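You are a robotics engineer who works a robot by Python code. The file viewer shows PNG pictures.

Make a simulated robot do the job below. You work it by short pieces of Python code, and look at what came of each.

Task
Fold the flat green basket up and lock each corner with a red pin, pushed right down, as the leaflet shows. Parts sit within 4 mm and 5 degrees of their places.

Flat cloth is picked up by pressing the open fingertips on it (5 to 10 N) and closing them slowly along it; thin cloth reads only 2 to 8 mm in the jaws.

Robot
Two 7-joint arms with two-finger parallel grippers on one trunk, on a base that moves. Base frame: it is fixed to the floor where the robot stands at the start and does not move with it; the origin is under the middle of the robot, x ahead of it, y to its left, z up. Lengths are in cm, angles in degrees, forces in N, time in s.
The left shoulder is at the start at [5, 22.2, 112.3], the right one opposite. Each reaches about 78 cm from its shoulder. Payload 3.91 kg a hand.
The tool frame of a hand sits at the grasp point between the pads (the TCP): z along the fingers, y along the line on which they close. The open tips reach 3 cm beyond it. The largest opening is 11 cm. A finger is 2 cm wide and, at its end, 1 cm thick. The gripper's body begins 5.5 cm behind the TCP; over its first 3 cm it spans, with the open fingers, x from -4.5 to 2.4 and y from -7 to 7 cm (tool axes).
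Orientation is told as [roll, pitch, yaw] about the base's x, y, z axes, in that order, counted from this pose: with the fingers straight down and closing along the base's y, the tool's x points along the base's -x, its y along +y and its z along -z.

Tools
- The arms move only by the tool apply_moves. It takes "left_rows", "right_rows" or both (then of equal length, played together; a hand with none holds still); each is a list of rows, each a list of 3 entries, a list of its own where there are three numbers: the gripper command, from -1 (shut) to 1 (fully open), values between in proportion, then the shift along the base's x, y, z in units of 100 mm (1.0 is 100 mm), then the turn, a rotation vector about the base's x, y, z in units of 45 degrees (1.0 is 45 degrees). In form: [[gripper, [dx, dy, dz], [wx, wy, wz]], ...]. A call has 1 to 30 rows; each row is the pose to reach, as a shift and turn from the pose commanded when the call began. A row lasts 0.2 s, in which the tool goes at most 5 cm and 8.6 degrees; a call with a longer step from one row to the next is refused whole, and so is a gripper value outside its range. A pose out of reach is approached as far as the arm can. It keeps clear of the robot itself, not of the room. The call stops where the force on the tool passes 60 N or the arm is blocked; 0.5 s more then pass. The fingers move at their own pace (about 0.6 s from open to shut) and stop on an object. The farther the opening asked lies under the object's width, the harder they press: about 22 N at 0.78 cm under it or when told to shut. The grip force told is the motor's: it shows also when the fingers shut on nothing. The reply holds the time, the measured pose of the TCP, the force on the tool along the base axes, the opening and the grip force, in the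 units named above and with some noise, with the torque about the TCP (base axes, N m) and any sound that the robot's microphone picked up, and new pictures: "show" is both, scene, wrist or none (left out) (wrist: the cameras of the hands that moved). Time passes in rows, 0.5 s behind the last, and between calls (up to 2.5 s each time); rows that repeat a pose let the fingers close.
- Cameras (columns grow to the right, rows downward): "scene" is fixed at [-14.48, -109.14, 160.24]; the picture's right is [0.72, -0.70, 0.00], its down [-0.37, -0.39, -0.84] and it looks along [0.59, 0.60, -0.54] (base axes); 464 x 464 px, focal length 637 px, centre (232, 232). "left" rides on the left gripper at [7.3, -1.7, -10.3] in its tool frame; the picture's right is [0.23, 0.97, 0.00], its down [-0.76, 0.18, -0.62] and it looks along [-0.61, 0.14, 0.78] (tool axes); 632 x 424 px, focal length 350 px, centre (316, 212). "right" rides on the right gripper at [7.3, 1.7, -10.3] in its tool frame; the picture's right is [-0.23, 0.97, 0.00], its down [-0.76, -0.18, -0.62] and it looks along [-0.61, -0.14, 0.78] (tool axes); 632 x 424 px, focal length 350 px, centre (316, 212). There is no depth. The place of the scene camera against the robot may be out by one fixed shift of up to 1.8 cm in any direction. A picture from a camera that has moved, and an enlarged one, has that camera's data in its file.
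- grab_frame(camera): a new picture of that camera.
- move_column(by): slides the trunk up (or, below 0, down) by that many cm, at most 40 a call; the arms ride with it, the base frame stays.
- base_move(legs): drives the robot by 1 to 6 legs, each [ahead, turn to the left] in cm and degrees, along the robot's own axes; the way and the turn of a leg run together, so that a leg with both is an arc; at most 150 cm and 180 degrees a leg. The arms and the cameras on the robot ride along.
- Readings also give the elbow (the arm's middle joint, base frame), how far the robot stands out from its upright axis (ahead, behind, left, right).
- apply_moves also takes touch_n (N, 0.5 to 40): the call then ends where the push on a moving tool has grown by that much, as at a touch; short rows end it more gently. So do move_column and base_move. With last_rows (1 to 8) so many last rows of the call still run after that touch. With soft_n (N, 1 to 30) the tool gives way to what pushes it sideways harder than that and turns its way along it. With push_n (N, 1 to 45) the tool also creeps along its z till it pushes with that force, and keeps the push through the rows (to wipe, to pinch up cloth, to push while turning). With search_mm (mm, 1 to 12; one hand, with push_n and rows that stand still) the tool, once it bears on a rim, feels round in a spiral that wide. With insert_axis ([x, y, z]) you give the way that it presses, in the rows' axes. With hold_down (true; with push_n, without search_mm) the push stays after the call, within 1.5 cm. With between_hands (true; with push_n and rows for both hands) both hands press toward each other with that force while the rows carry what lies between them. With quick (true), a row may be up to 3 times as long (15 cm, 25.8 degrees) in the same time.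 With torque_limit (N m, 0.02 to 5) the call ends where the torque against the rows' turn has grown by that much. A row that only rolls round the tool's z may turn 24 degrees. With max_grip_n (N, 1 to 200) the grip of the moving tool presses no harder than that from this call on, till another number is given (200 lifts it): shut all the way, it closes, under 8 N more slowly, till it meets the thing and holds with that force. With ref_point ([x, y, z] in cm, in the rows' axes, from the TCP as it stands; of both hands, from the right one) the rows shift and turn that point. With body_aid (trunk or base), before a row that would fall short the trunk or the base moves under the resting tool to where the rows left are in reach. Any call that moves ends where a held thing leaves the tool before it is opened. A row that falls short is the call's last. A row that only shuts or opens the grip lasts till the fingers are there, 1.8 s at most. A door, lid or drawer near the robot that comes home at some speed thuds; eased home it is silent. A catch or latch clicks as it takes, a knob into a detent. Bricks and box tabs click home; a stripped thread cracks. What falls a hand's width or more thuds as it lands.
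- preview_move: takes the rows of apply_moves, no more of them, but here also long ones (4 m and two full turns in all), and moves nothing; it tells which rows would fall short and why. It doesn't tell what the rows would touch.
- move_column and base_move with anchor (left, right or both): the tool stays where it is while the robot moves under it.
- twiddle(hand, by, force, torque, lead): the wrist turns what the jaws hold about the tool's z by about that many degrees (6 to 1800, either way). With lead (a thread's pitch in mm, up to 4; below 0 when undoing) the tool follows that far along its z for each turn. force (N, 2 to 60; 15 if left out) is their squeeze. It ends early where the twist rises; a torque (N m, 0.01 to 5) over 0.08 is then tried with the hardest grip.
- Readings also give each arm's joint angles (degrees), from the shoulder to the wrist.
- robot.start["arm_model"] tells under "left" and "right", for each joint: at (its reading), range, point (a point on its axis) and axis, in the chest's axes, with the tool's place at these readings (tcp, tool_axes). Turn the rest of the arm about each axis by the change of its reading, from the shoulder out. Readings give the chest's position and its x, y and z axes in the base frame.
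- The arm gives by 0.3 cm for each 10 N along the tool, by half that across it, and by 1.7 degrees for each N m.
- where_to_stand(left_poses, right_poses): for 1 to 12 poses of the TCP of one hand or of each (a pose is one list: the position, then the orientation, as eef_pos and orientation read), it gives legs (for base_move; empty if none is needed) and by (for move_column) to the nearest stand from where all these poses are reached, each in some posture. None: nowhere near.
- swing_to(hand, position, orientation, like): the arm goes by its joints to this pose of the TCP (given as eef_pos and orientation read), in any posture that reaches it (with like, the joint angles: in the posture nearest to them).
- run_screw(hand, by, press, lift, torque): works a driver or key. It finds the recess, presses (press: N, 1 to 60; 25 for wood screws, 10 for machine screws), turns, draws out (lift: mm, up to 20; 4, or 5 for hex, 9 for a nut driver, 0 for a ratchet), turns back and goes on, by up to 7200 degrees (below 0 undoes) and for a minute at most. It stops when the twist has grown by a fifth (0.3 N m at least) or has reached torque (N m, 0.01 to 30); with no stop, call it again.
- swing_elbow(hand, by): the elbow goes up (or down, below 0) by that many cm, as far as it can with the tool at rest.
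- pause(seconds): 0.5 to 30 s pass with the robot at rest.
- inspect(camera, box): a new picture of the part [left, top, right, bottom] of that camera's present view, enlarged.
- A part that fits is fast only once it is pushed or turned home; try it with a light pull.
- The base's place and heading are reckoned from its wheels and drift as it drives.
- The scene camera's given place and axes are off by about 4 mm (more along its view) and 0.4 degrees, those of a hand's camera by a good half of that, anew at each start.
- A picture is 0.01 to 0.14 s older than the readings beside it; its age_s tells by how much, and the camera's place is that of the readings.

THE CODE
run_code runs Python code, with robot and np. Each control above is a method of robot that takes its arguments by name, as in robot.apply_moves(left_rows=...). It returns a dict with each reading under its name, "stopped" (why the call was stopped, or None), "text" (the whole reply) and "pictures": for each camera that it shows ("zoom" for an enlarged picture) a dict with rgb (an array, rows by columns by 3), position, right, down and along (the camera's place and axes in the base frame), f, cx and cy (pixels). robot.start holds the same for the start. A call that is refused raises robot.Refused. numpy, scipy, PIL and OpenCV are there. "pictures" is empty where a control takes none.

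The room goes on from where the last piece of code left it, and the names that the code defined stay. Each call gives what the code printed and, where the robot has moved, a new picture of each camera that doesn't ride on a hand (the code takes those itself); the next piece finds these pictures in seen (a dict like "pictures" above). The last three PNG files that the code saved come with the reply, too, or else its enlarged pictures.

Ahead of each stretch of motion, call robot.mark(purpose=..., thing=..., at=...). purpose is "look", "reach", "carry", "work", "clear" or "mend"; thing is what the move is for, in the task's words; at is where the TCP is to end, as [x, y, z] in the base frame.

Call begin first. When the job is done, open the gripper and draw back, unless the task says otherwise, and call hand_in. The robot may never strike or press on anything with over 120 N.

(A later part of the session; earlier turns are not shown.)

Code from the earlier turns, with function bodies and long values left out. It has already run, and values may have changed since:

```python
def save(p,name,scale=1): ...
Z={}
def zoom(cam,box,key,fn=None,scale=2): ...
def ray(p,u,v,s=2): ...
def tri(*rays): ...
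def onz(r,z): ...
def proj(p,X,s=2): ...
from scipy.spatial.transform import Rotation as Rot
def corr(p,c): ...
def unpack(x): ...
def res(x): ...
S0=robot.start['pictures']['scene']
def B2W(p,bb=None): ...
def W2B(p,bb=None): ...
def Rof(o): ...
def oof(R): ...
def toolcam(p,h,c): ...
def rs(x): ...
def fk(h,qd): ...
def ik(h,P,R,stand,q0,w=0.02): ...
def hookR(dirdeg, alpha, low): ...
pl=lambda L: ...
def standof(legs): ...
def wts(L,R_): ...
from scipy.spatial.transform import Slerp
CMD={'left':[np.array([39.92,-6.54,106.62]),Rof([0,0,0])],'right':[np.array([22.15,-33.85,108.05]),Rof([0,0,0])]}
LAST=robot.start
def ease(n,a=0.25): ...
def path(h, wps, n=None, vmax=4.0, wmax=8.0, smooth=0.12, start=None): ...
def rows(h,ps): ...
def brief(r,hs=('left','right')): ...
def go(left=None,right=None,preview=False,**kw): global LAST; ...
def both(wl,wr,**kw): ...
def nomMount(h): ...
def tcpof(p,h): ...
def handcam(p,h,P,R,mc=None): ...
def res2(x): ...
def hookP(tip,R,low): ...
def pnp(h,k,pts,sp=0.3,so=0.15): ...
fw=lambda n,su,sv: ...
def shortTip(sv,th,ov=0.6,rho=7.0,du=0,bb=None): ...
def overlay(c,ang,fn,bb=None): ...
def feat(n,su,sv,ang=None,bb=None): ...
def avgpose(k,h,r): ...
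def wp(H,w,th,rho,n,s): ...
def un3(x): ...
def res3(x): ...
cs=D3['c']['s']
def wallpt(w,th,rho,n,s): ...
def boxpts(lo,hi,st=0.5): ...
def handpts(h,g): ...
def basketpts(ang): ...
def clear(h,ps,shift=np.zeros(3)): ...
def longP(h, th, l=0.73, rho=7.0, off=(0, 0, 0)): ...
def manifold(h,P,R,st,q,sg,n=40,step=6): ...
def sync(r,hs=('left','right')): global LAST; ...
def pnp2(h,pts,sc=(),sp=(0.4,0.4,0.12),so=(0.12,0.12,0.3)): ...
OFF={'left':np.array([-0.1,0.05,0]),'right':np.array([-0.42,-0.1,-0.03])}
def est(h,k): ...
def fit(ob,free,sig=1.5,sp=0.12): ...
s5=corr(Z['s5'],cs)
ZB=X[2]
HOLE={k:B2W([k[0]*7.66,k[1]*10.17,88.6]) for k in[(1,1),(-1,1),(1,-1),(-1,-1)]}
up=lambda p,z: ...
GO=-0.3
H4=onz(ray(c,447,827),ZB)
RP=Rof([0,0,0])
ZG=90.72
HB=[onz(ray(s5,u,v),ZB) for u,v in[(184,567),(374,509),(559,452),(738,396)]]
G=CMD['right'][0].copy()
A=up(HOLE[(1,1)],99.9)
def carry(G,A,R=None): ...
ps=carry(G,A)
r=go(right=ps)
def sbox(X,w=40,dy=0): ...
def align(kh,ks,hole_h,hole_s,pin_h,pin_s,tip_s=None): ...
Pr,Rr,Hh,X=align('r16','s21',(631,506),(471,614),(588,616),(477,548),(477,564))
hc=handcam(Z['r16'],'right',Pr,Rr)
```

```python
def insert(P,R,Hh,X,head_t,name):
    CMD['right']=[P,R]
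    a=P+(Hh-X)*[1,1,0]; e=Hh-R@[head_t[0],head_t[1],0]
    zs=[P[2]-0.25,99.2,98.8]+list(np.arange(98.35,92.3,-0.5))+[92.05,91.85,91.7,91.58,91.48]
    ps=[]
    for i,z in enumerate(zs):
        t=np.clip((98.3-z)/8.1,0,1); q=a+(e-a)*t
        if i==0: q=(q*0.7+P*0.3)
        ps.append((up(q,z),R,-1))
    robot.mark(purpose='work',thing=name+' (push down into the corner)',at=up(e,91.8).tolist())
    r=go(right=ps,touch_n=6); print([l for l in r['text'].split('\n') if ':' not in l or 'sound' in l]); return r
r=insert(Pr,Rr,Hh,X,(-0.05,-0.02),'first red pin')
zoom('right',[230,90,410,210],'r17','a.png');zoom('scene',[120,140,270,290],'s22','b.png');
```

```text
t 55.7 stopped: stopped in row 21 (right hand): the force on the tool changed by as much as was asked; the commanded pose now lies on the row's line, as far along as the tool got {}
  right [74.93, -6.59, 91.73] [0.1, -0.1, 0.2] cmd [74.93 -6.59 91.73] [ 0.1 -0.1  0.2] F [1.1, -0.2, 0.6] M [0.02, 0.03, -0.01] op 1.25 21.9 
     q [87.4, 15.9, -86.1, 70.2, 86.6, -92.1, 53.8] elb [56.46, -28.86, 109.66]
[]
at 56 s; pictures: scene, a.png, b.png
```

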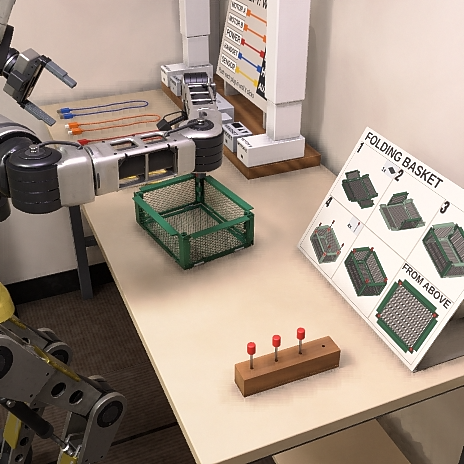

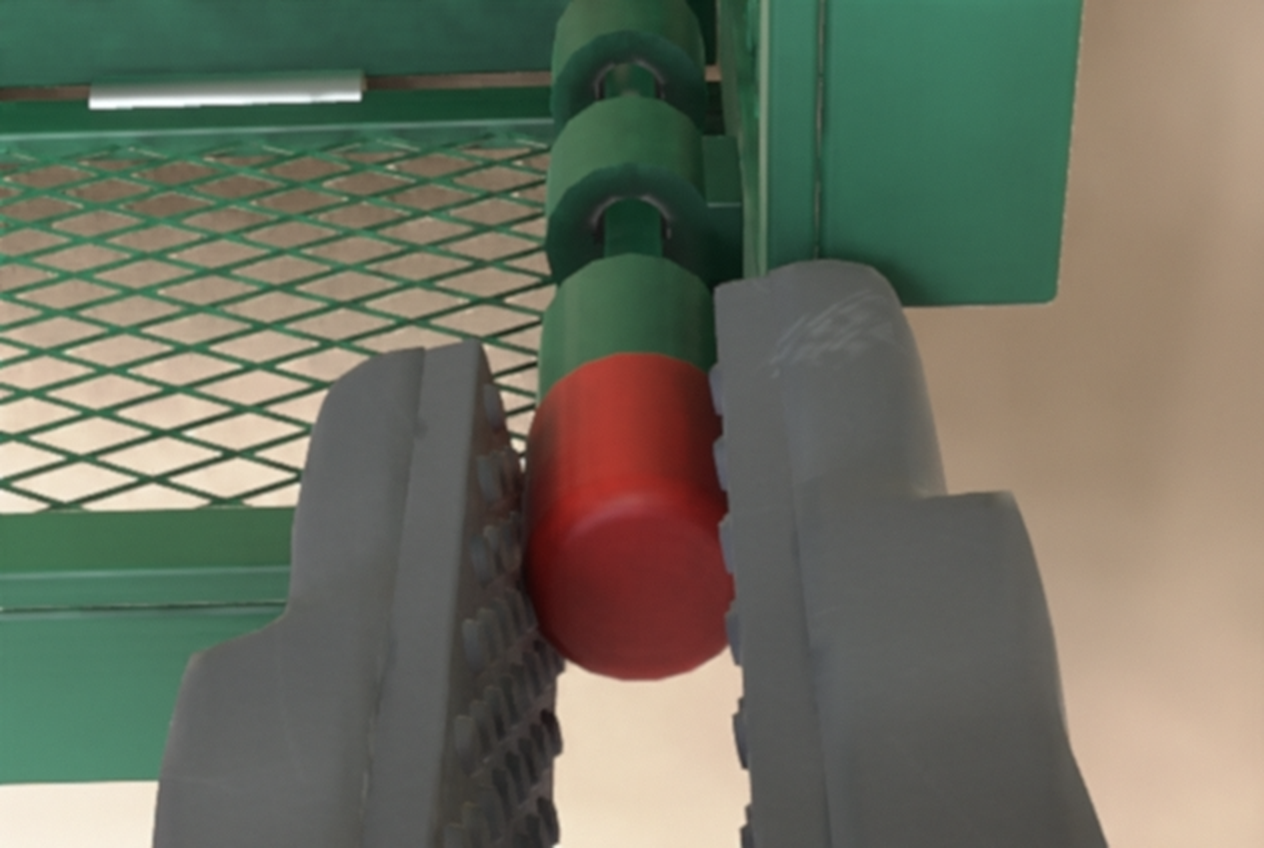

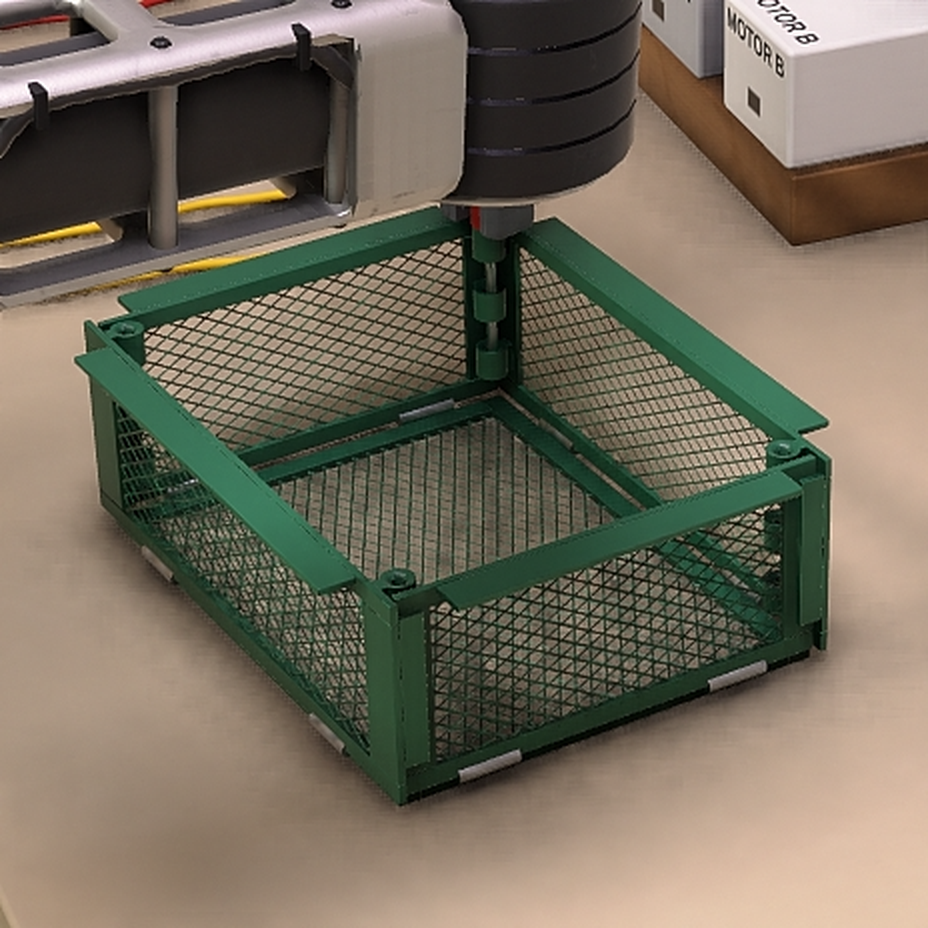

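```python
def toPin(i,name,k):
    P,R=tcpof(Z[k],'right'); P=(P+LAST['right_eef_pos'])/2+[-0.43,0.03,0]; CMD['right']=[P,CMD['right'][1]]
    R0_=CMD['right'][1]; A=up(HB[i],93.2)
    p1=[(P,R0_,-0.45),(P+[0,0,0.5],R0_,GO),(P+[0,0,2.2],R0_,GO)]
    d=(A-P)*[1,1,0]; L=np.linalg.norm(d); d/=L
    S_=P+[0,0,2.2]; t=np.linspace(0,1,300)[:,None]; C1=up(P+d*2,99); C2=up(A-d*L*0.12,99)
    Bz=(1-t)**3*S_+3*t*(1-t)**2*C1+3*t*t*(1-t)*C2+t**3*A; s=np.r_[0,np.cumsum(np.linalg.norm(np.diff(Bz,axis=0),axis=1))]
    n=int(np.ceil(s[-1]/4.5))+3; v=np.minimum(1,np.minimum(0.6+0.2*np.arange(n),(np.arange(n)[::-1]+0.5)/4)); ss=np.cumsum(v)/v.sum()
    sl=Slerp([0,1],Rot.from_matrix([R0_,RP]))
    ps=[(np.array([np.interp(x*s[-1],s,Bz[:,k]) for k in range(3)]),sl(min(x,1)).as_matrix(),GO) for x in ss]
    r=go(right=p1+ps,preview=True); assert 'every row' in r['text']
    robot.mark(purpose='clear',thing='red pin in the corner',at=(P+[0,0,2.2]).tolist())
    r=go(right=p1[:1]); assert r['right_opening']>2.2
    robot.mark(purpose='reach',thing=name,at=up(HB[i],ZG).tolist())
    r=go(right=p1[1:]+ps)
    zoom('right',[205,50,425,198],'rp','a.png');zoom('scene',sbox(up(HB[i],87.5),39),'sp','b.png');zoom('scene',[120,140,270,290],'sb','c.png')
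toPin(2,'second red pin','r17')
```

```text
every row is in reach
t 56.0 stopped: None {}
  right [74.93, -6.59, 91.73] [0.0, -0.1, 0.2] cmd [74.62 -6.59 91.73] [ 0.1 -0.1  0.2] F [1.3, 0.3, 0.9] M [0.01, 0.02, -0.03] op 3.06 0.1 
     q [87.4, 15.9, -86.1, 70.2, 86.5, -92.1, 53.8] elb [56.46, -28.86, 109.66]
t 60.3 stopped: None {}
  right [50.13, -60.41, 93.27] [-0.2, 0.1, -0.4] cmd [ 49.72 -60.35  93.2 ] [0. 0. 0.] F [-0.4, 0.0, 0.9] M [-0.04, 0.01, -0.03] op 3.86 0.1 
     q [86.4, 102.8, -85.1, 89.7, 90.6, -91.4, -12.9] elb [22.5, -52.01, 111.48]
at 60 s; pictures: scene, a.png, b.png, c.png
```

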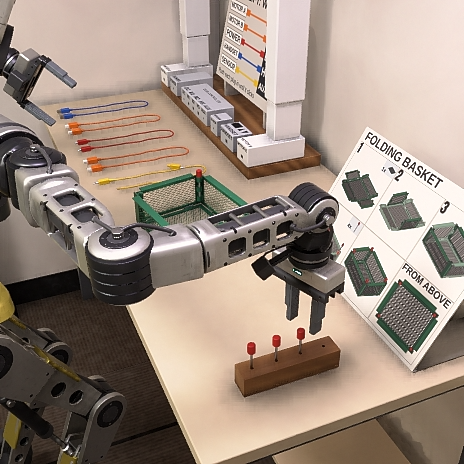

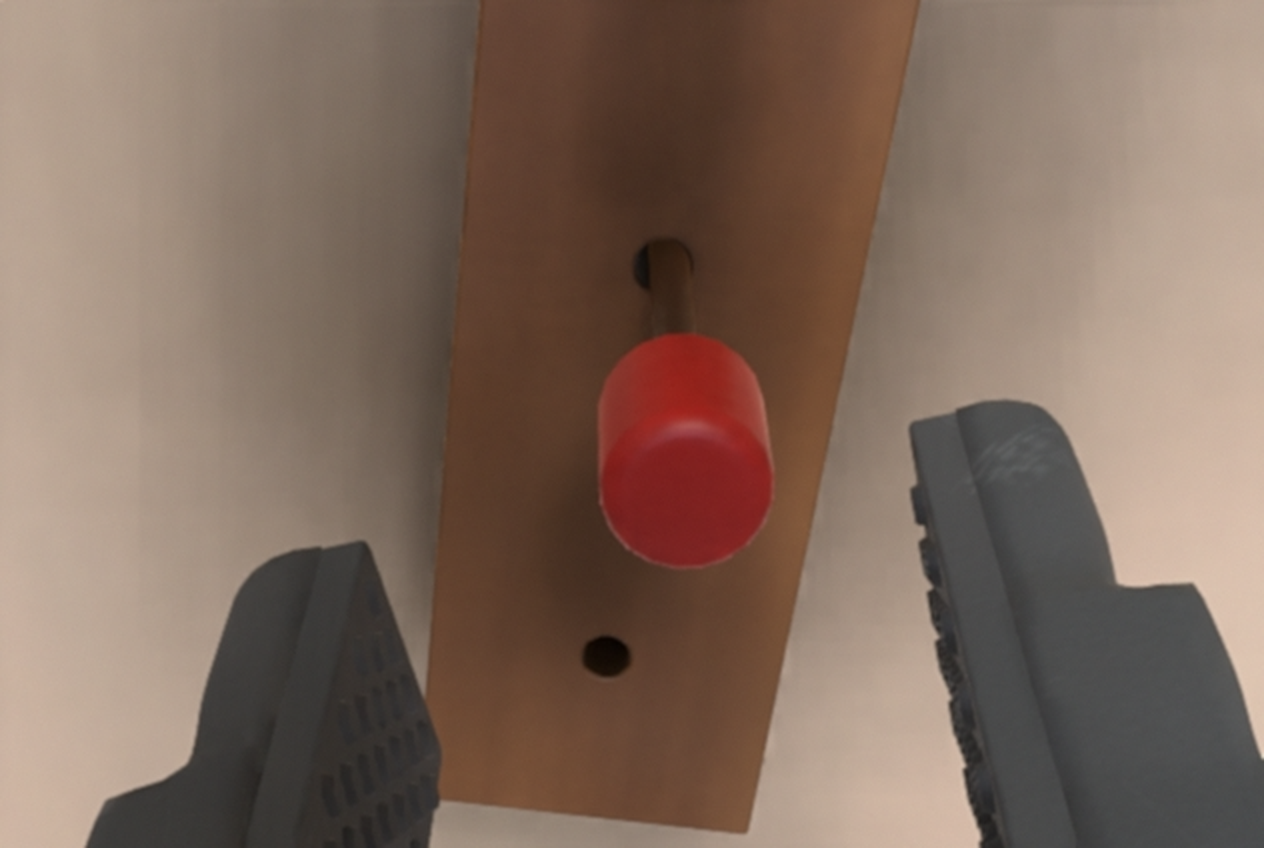

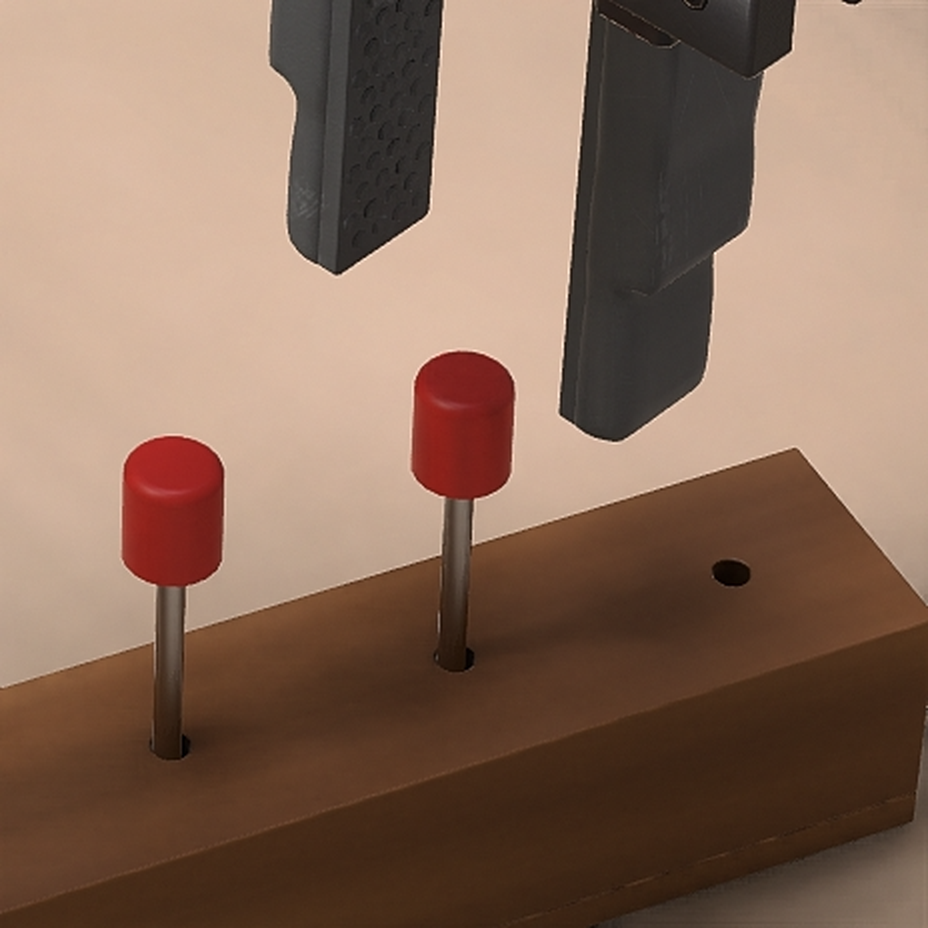

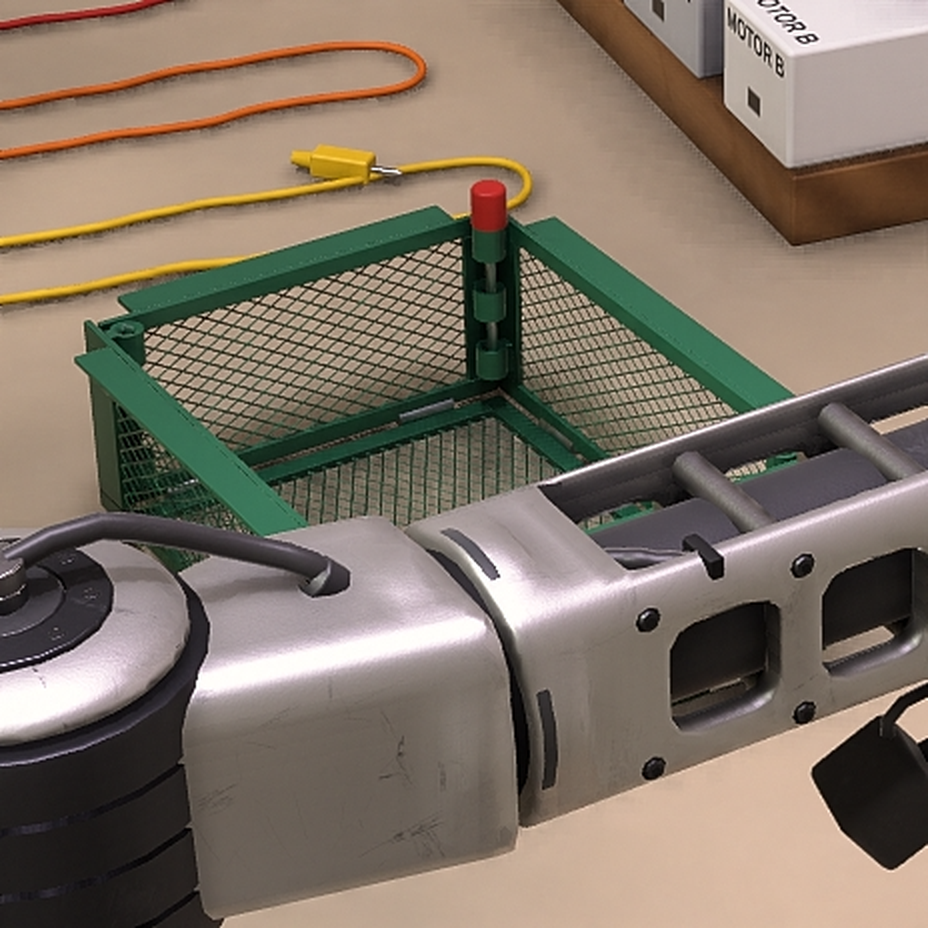

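```python
def pick(i,name,hole_h,hole_s,fing,key):
    c=corr(Z['sp'],cs); H=onz(ray(c,*hole_s),ZB)
    P,R=pnp2('right',[('rp',H,*hole_h)],[('sp',[.97,1.96,2.97],*fing[0]),('sp',[-.97,1.96,2.97],*fing[1]),('sp',[.97,-1.96,2.97],*fing[2])])
    print(H,P,oof(R)); assert np.linalg.norm((H-P)[:2])<0.6
    CMD['right']=[P,R]; G=up(H,ZG+0.03)+[0,0.03,0]
    ps=[(up(G+(P-G)*w,z),RP,GO) for w,z in((0.5,P[2]-0.4),(0,P[2]-1.3),(0,ZG+0.35),(0,ZG+0.03))]
    r=go(right=ps+[(G,RP,-1)]); assert 1.1<r['right_opening']<1.5 and r['right_grasp_force']>15 and np.abs(r['right_ft_force']).max()<5
    zoom('right',[230,90,410,210],'rg','c.png')
    A=up(HOLE[key],99.6)+[0.05,0.2*(key[1]>0),0]; ps=carry(G,A)
    r=go(right=ps,preview=True); assert 'every row' in r['text']
    robot.mark(purpose='carry',thing=name,at=up(HOLE[key],91.8).tolist())
    r=go(right=ps)
    zoom('right',[265,40,385,120],'rh','a.png'); zoom('scene',sbox(HOLE[key],39,-6),'sh','b.png')
pick(2,'second red pin',(663,264),(454,659),[(338,275),(429,213),(560,413)],(-1,1))
```

```text
right true-reading [-0.4   0.    0.07  0.02  0.04  0.14] res [ 0.  -0.4  0.2  0.7  0.6  0.3 -1.4 -0.4]
[ 49.72 -60.33  83.94] [ 49.88 -60.39  93.31] [-0.19  0.14 -0.2 ]
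t 61.8 stopped: None {}
  right [50.13, -60.3, 90.67] [-0.2, 0.1, 0.2] cmd [ 49.72 -60.3   90.75] [0. 0. 0.] F [-0.2, -0.3, 0.6] M [-0.01, 0.0, 0.01] op 1.25 21.8 
     q [84.5, 103.2, -88.3, 90.4, 91.0, -86.4, -13.2] elb [22.16, -51.49, 111.48]
every row is in reach
t 66.5 stopped: None {}
  right [60.07, -3.78, 99.59] [0.1, 0.0, 0.1] cmd [59.64 -3.73 99.6 ] [0. 0. 0.] F [0.1, -0.5, -0.7] M [-0.01, -0.01, 0.02] op 1.25 22.3 
     q [94.3, 22.0, -80.3, 106.2, 97.1, -99.5, 84.8] elb [55.66, -31.77, 113.38]
at 67 s; pictures: scene, c.png, a.png, b.png
```

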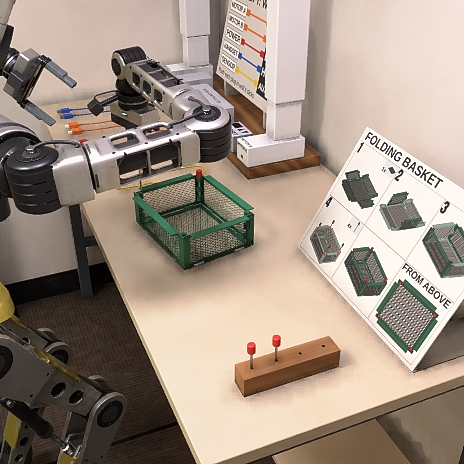

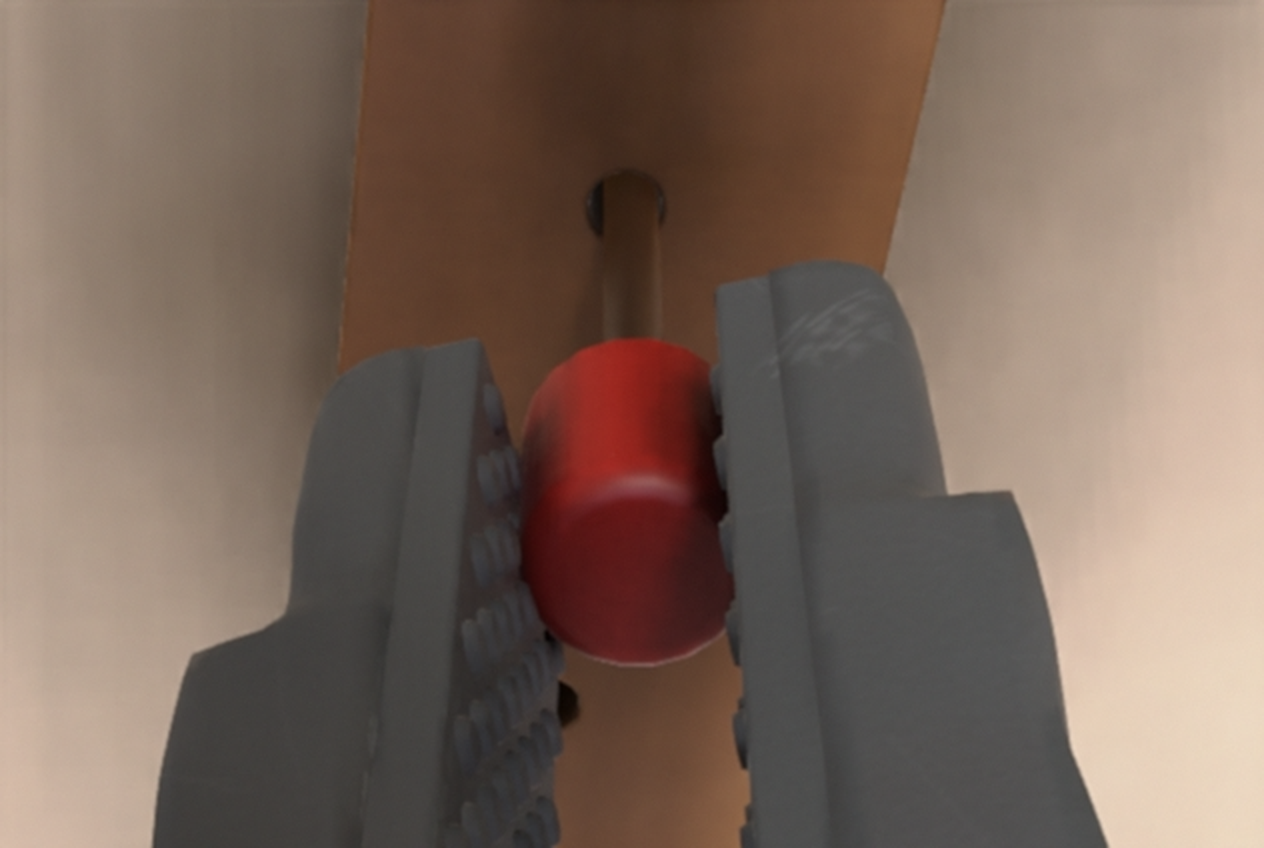

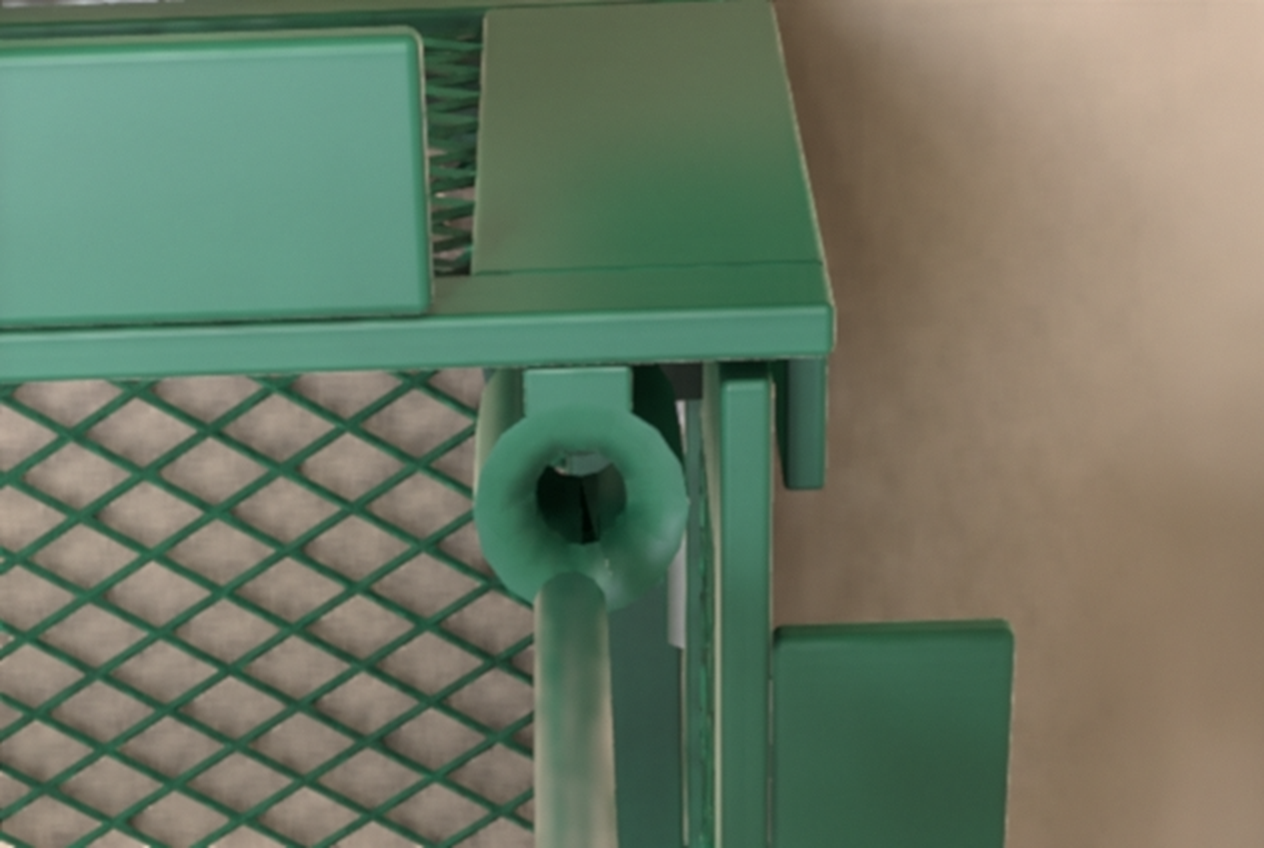

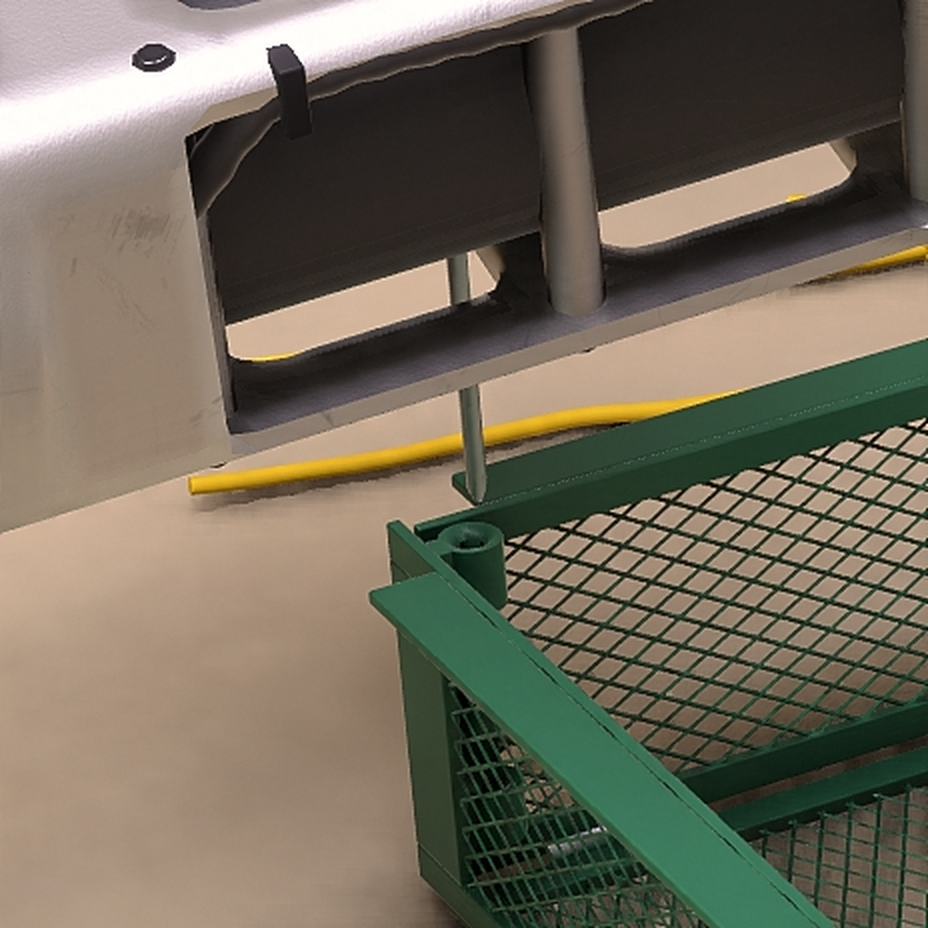

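```python
Pr,Rr,Hh,X=align('rh','sh',(582,509),(471,539),(571,608),(476,485),(477,502))
assert np.linalg.norm((Hh-X)[:2])<0.4
r=insert(Pr,Rr,Hh,X,(0.04,-0.02),'second red pin')
zoom('right',[230,90,410,210],'r17','a.png');zoom('scene',[120,140,270,290],'s22','b.png');
```

```text
right true-reading [-0.38 -0.23 -0.01 -0.    0.01  0.  ] res [-0. -0.]
TCP [59.73 -3.97 99.58] [0.08 0.09 0.13] hole [59.69 -3.89 88.6 ] pin end [59.83 -3.99 89.76] [0.01, 0.01] in tool [-0.11 -0.03  9.82] need [-0.14  0.11 -1.16]
tip [59.83 -3.99 89.39] [-0.11 -0.03 10.18]
t 71.2 stopped: stopped in row 21 (right hand): the force on the tool changed by as much as was asked; the commanded pose now lies on the row's line, as far along as the tool got {}
  right [59.88, -3.66, 91.86] [0.2, 0.0, 0.2] cmd [59.88 -3.66 91.86] [0.2 0.  0.2] F [-1.1, -0.1, 0.4] M [-0.01, 0.0, -0.02] op 1.25 22.0 
     q [87.0, 22.9, -87.2, 108.3, 87.9, -92.2, 85.0] elb [55.49, -32.14, 109.86]
[]
at 71 s; pictures: scene, a.png, b.png
```

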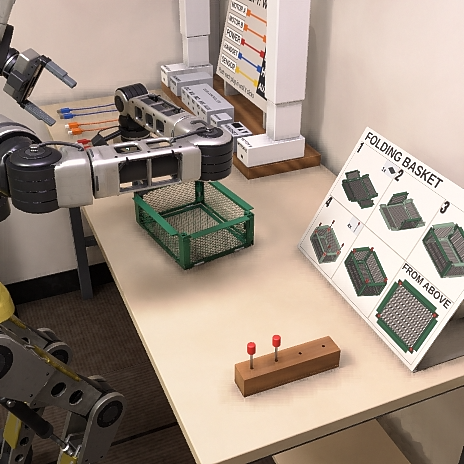

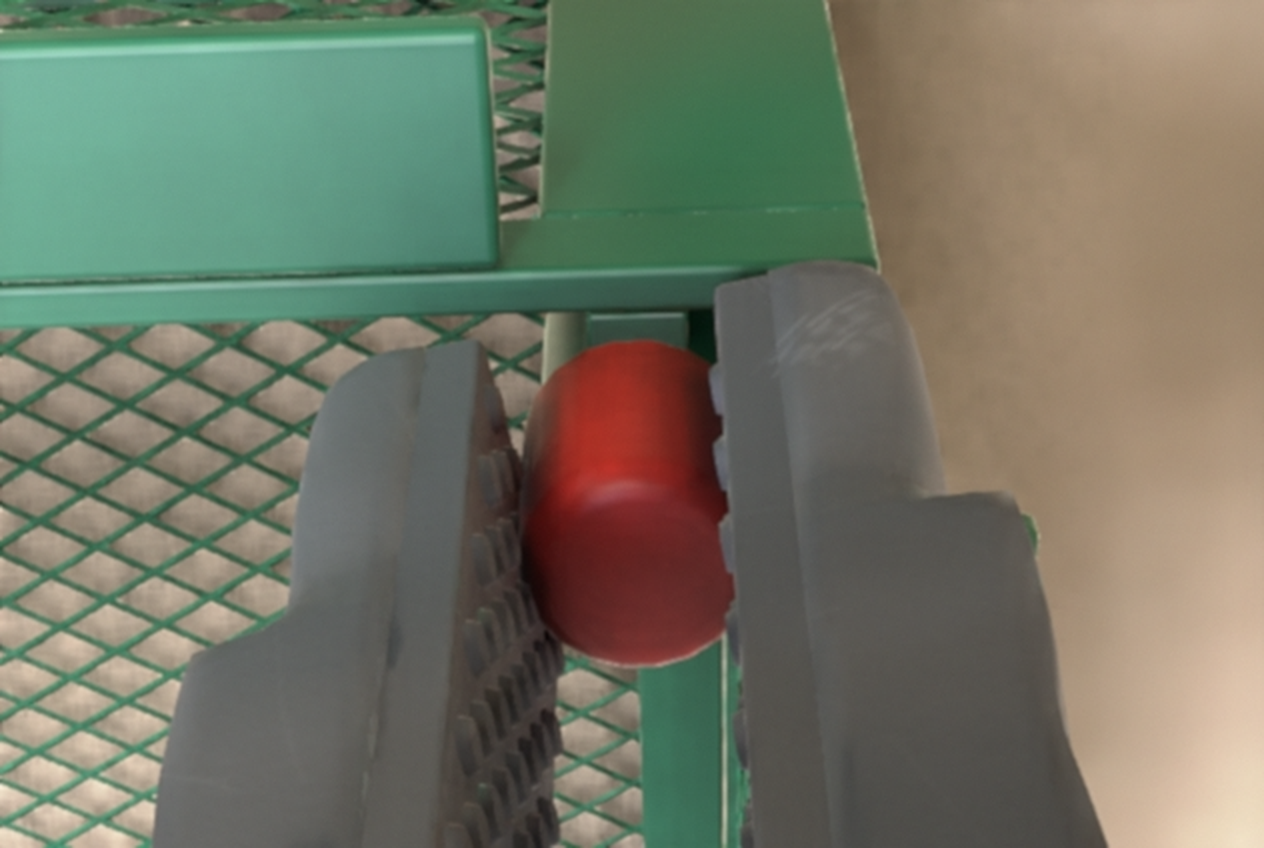

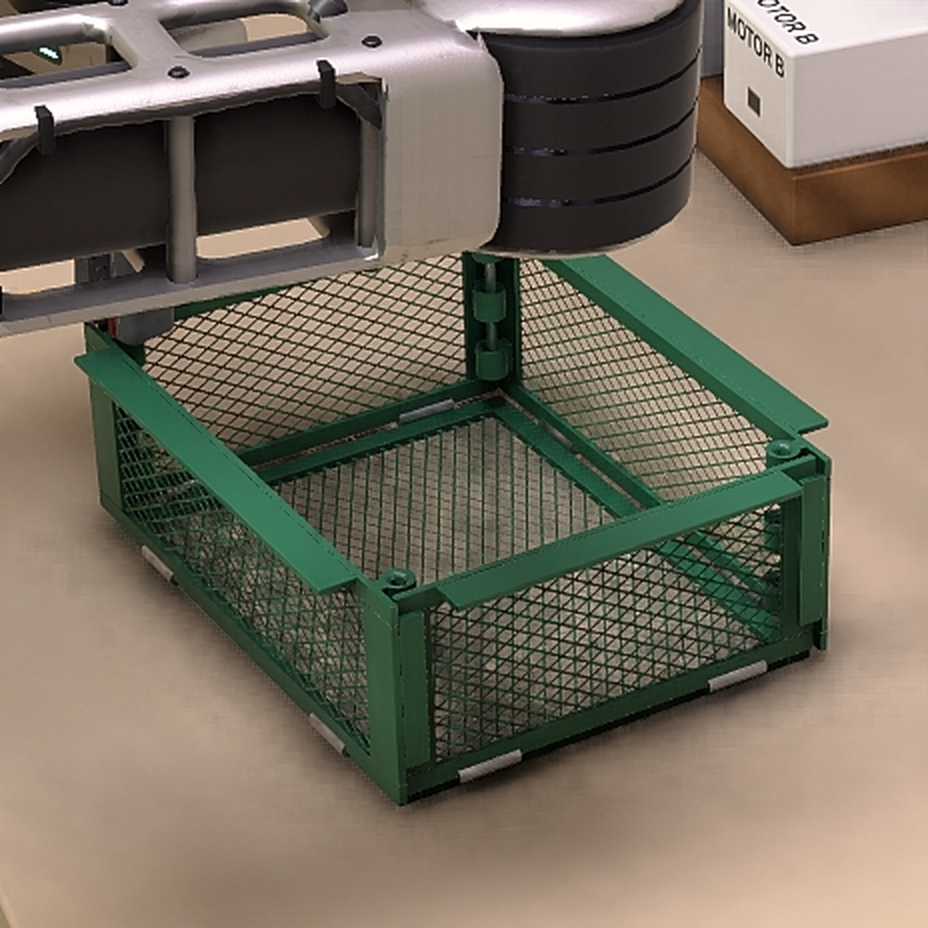

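```python
toPin(1,'third red pin','r17')
```

```text
every row is in reach
t 71.8 stopped: None {}
  right [59.88, -3.66, 91.86] [0.2, 0.0, 0.2] cmd [59.54 -3.64 91.83] [0.2 0.  0.2] F [-0.7, -0.2, -0.1] M [-0.03, -0.01, 0.0] op 3.04 0.0 
     q [87.0, 22.9, -87.2, 108.3, 87.9, -92.2, 85.0] elb [55.49, -32.14, 109.86]
t 75.7 stopped: None {}
  right [45.79, -58.7, 93.23] [-0.1, 0.0, -0.2] cmd [ 45.53 -58.71  93.2 ] [0. 0. 0.] F [0.4, -0.3, 0.3] M [0.02, 0.0, 0.01] op 3.85 0.1 
     q [87.5, 111.7, -86.6, 100.1, 90.9, -90.9, -11.5] elb [18.05, -50.86, 111.49]
at 76 s; pictures: scene, a.png, b.png, c.png
```

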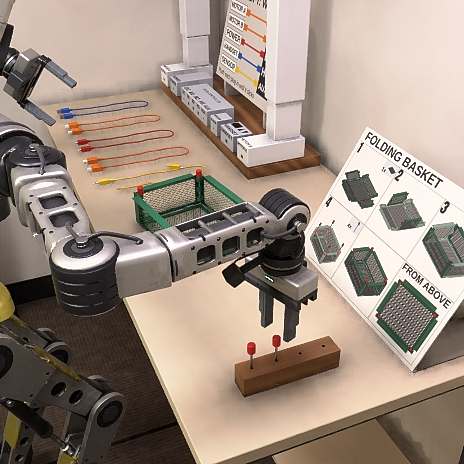

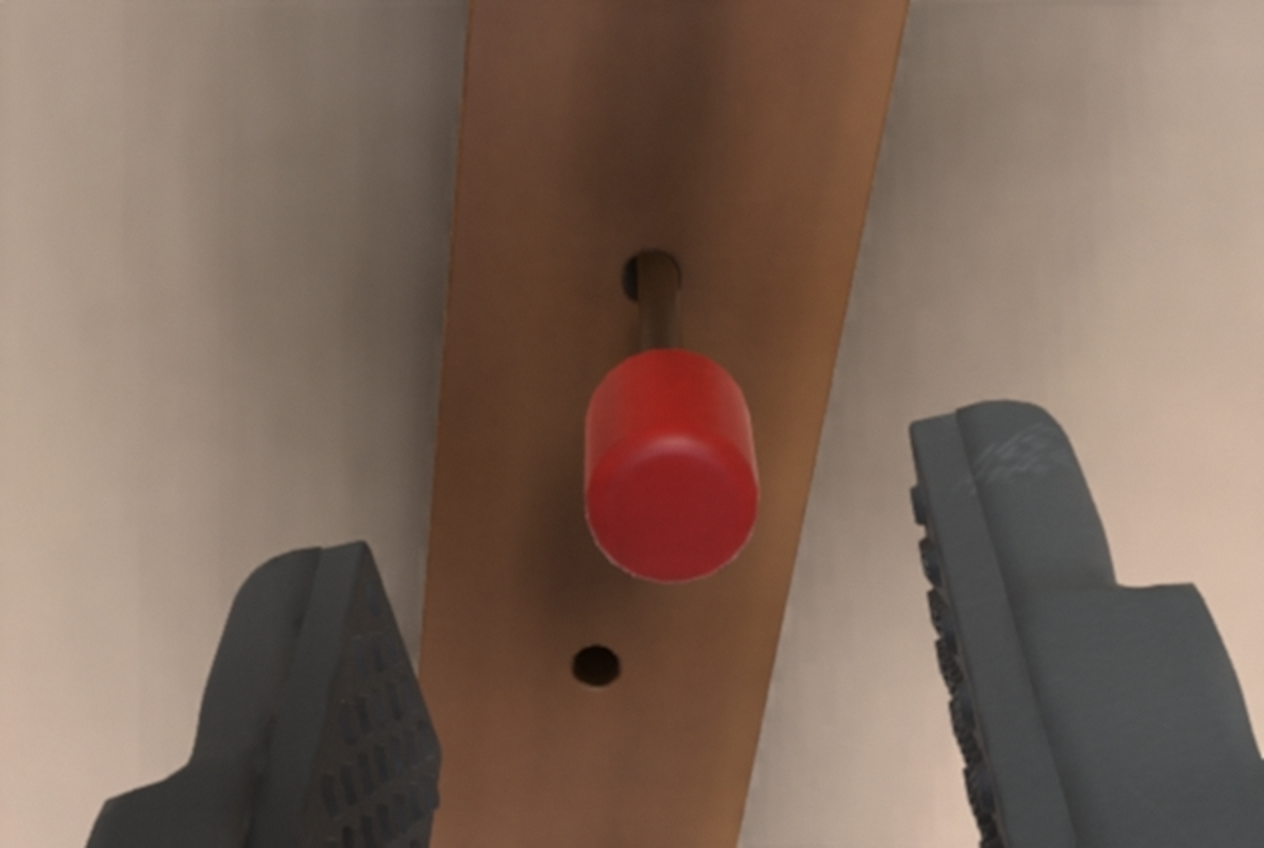

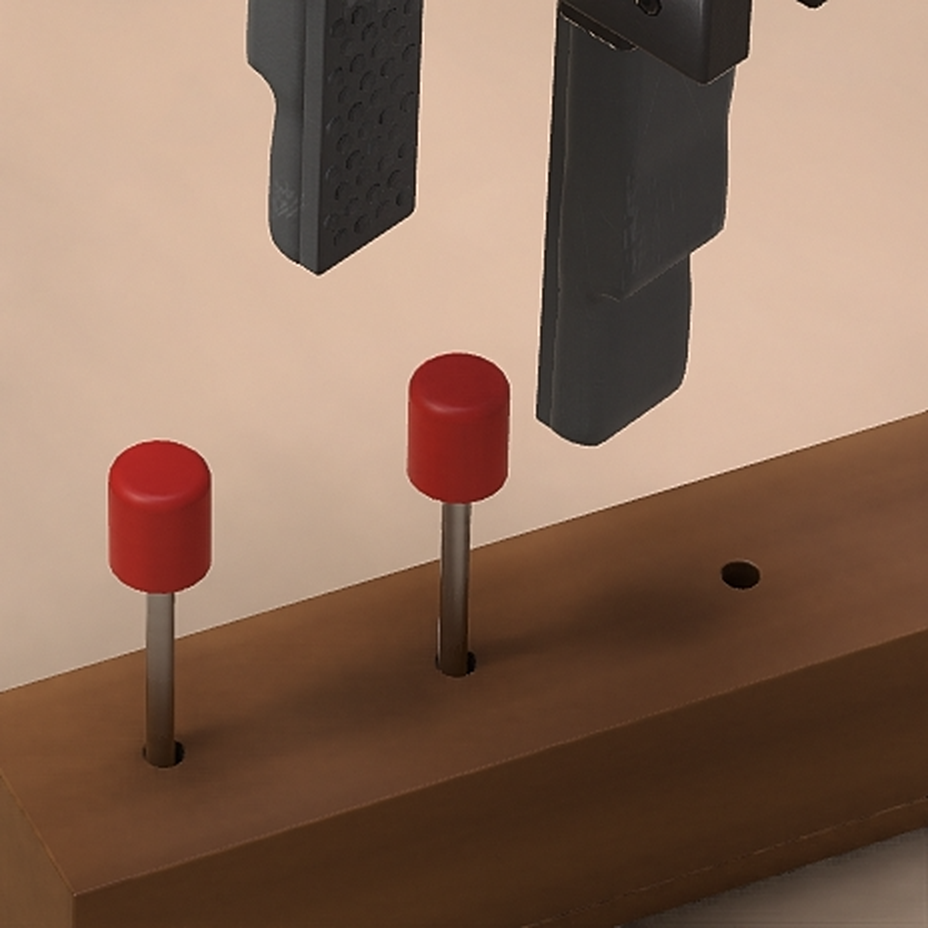

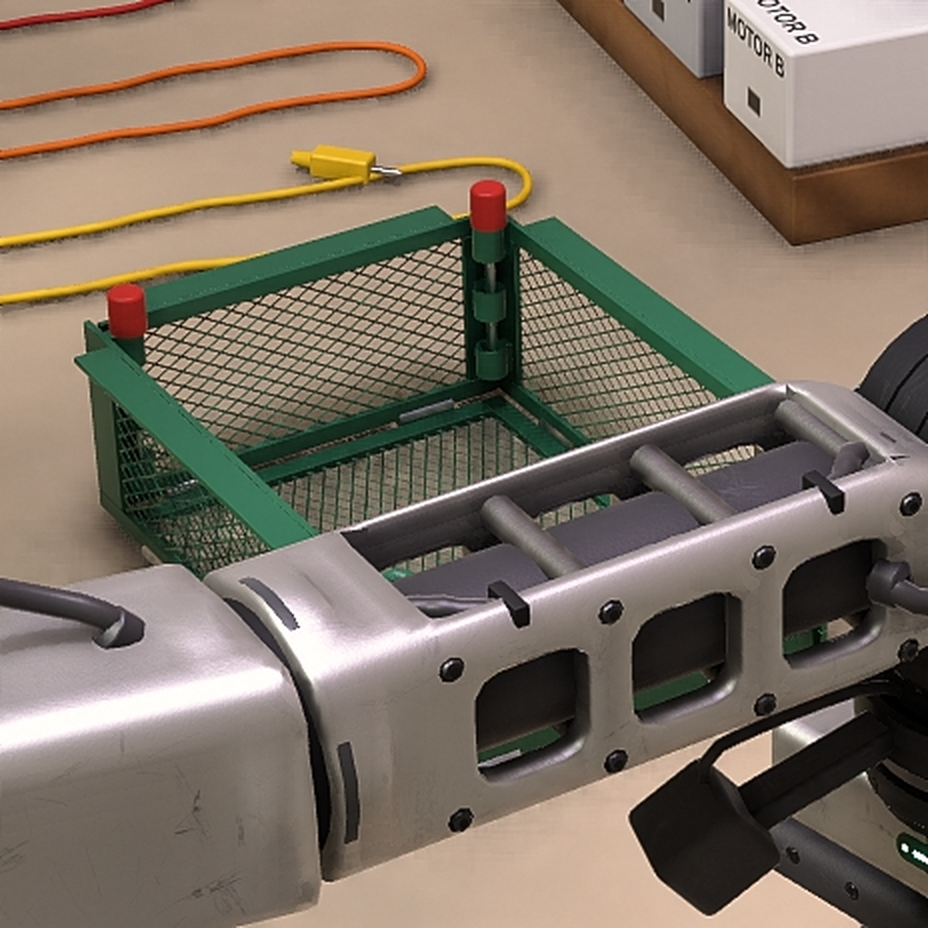

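```python
clear('right',[(up(HOLE[(1,-1)],91.8),RP,GO)])
pick(1,'third red pin',(652,276),(456,663),[(319,276),(415,211),(536,417)],(1,-1))
```

```text
right finger [0.3] 
  body 8.7 leaf 11.8 table 8.78
right true-reading [-0.41  0.12  0.07  0.02  0.04  0.08] res [ 0.  -0.5  0.1  0.4  0.3  0.4 -1.  -0.2]
[ 45.54 -58.7   83.94] [ 45.59 -58.63  93.3 ] [-0.15  0.01 -0.13]
t 77.3 stopped: None {}
  right [45.8, -58.58, 90.54] [-0.2, 0.0, -0.3] cmd [ 45.54 -58.67  90.75] [0. 0. 0.] F [-0.5, 0.2, -0.4] M [0.0, 0.04, -0.02] op 1.27 22.1 
     q [86.1, 111.9, -90.5, 100.5, 90.4, -85.6, -11.3] elb [18.16, -50.61, 111.62]
every row is in reach
t 81.4 stopped: None {}
  right [71.11, -26.79, 99.36] [-0.2, 0.0, -0.3] cmd [ 70.74 -26.85  99.6 ] [0. 0. 0.] F [0.8, -0.4, -0.1] M [0.02, 0.04, 0.0] op 1.27 22.1 
     q [89.0, 48.2, -74.9, 89.2, 88.9, -104.5, 40.9] elb [48.5, -43.65, 111.1]
at 81 s; pictures: scene, c.png, a.png, b.png
```

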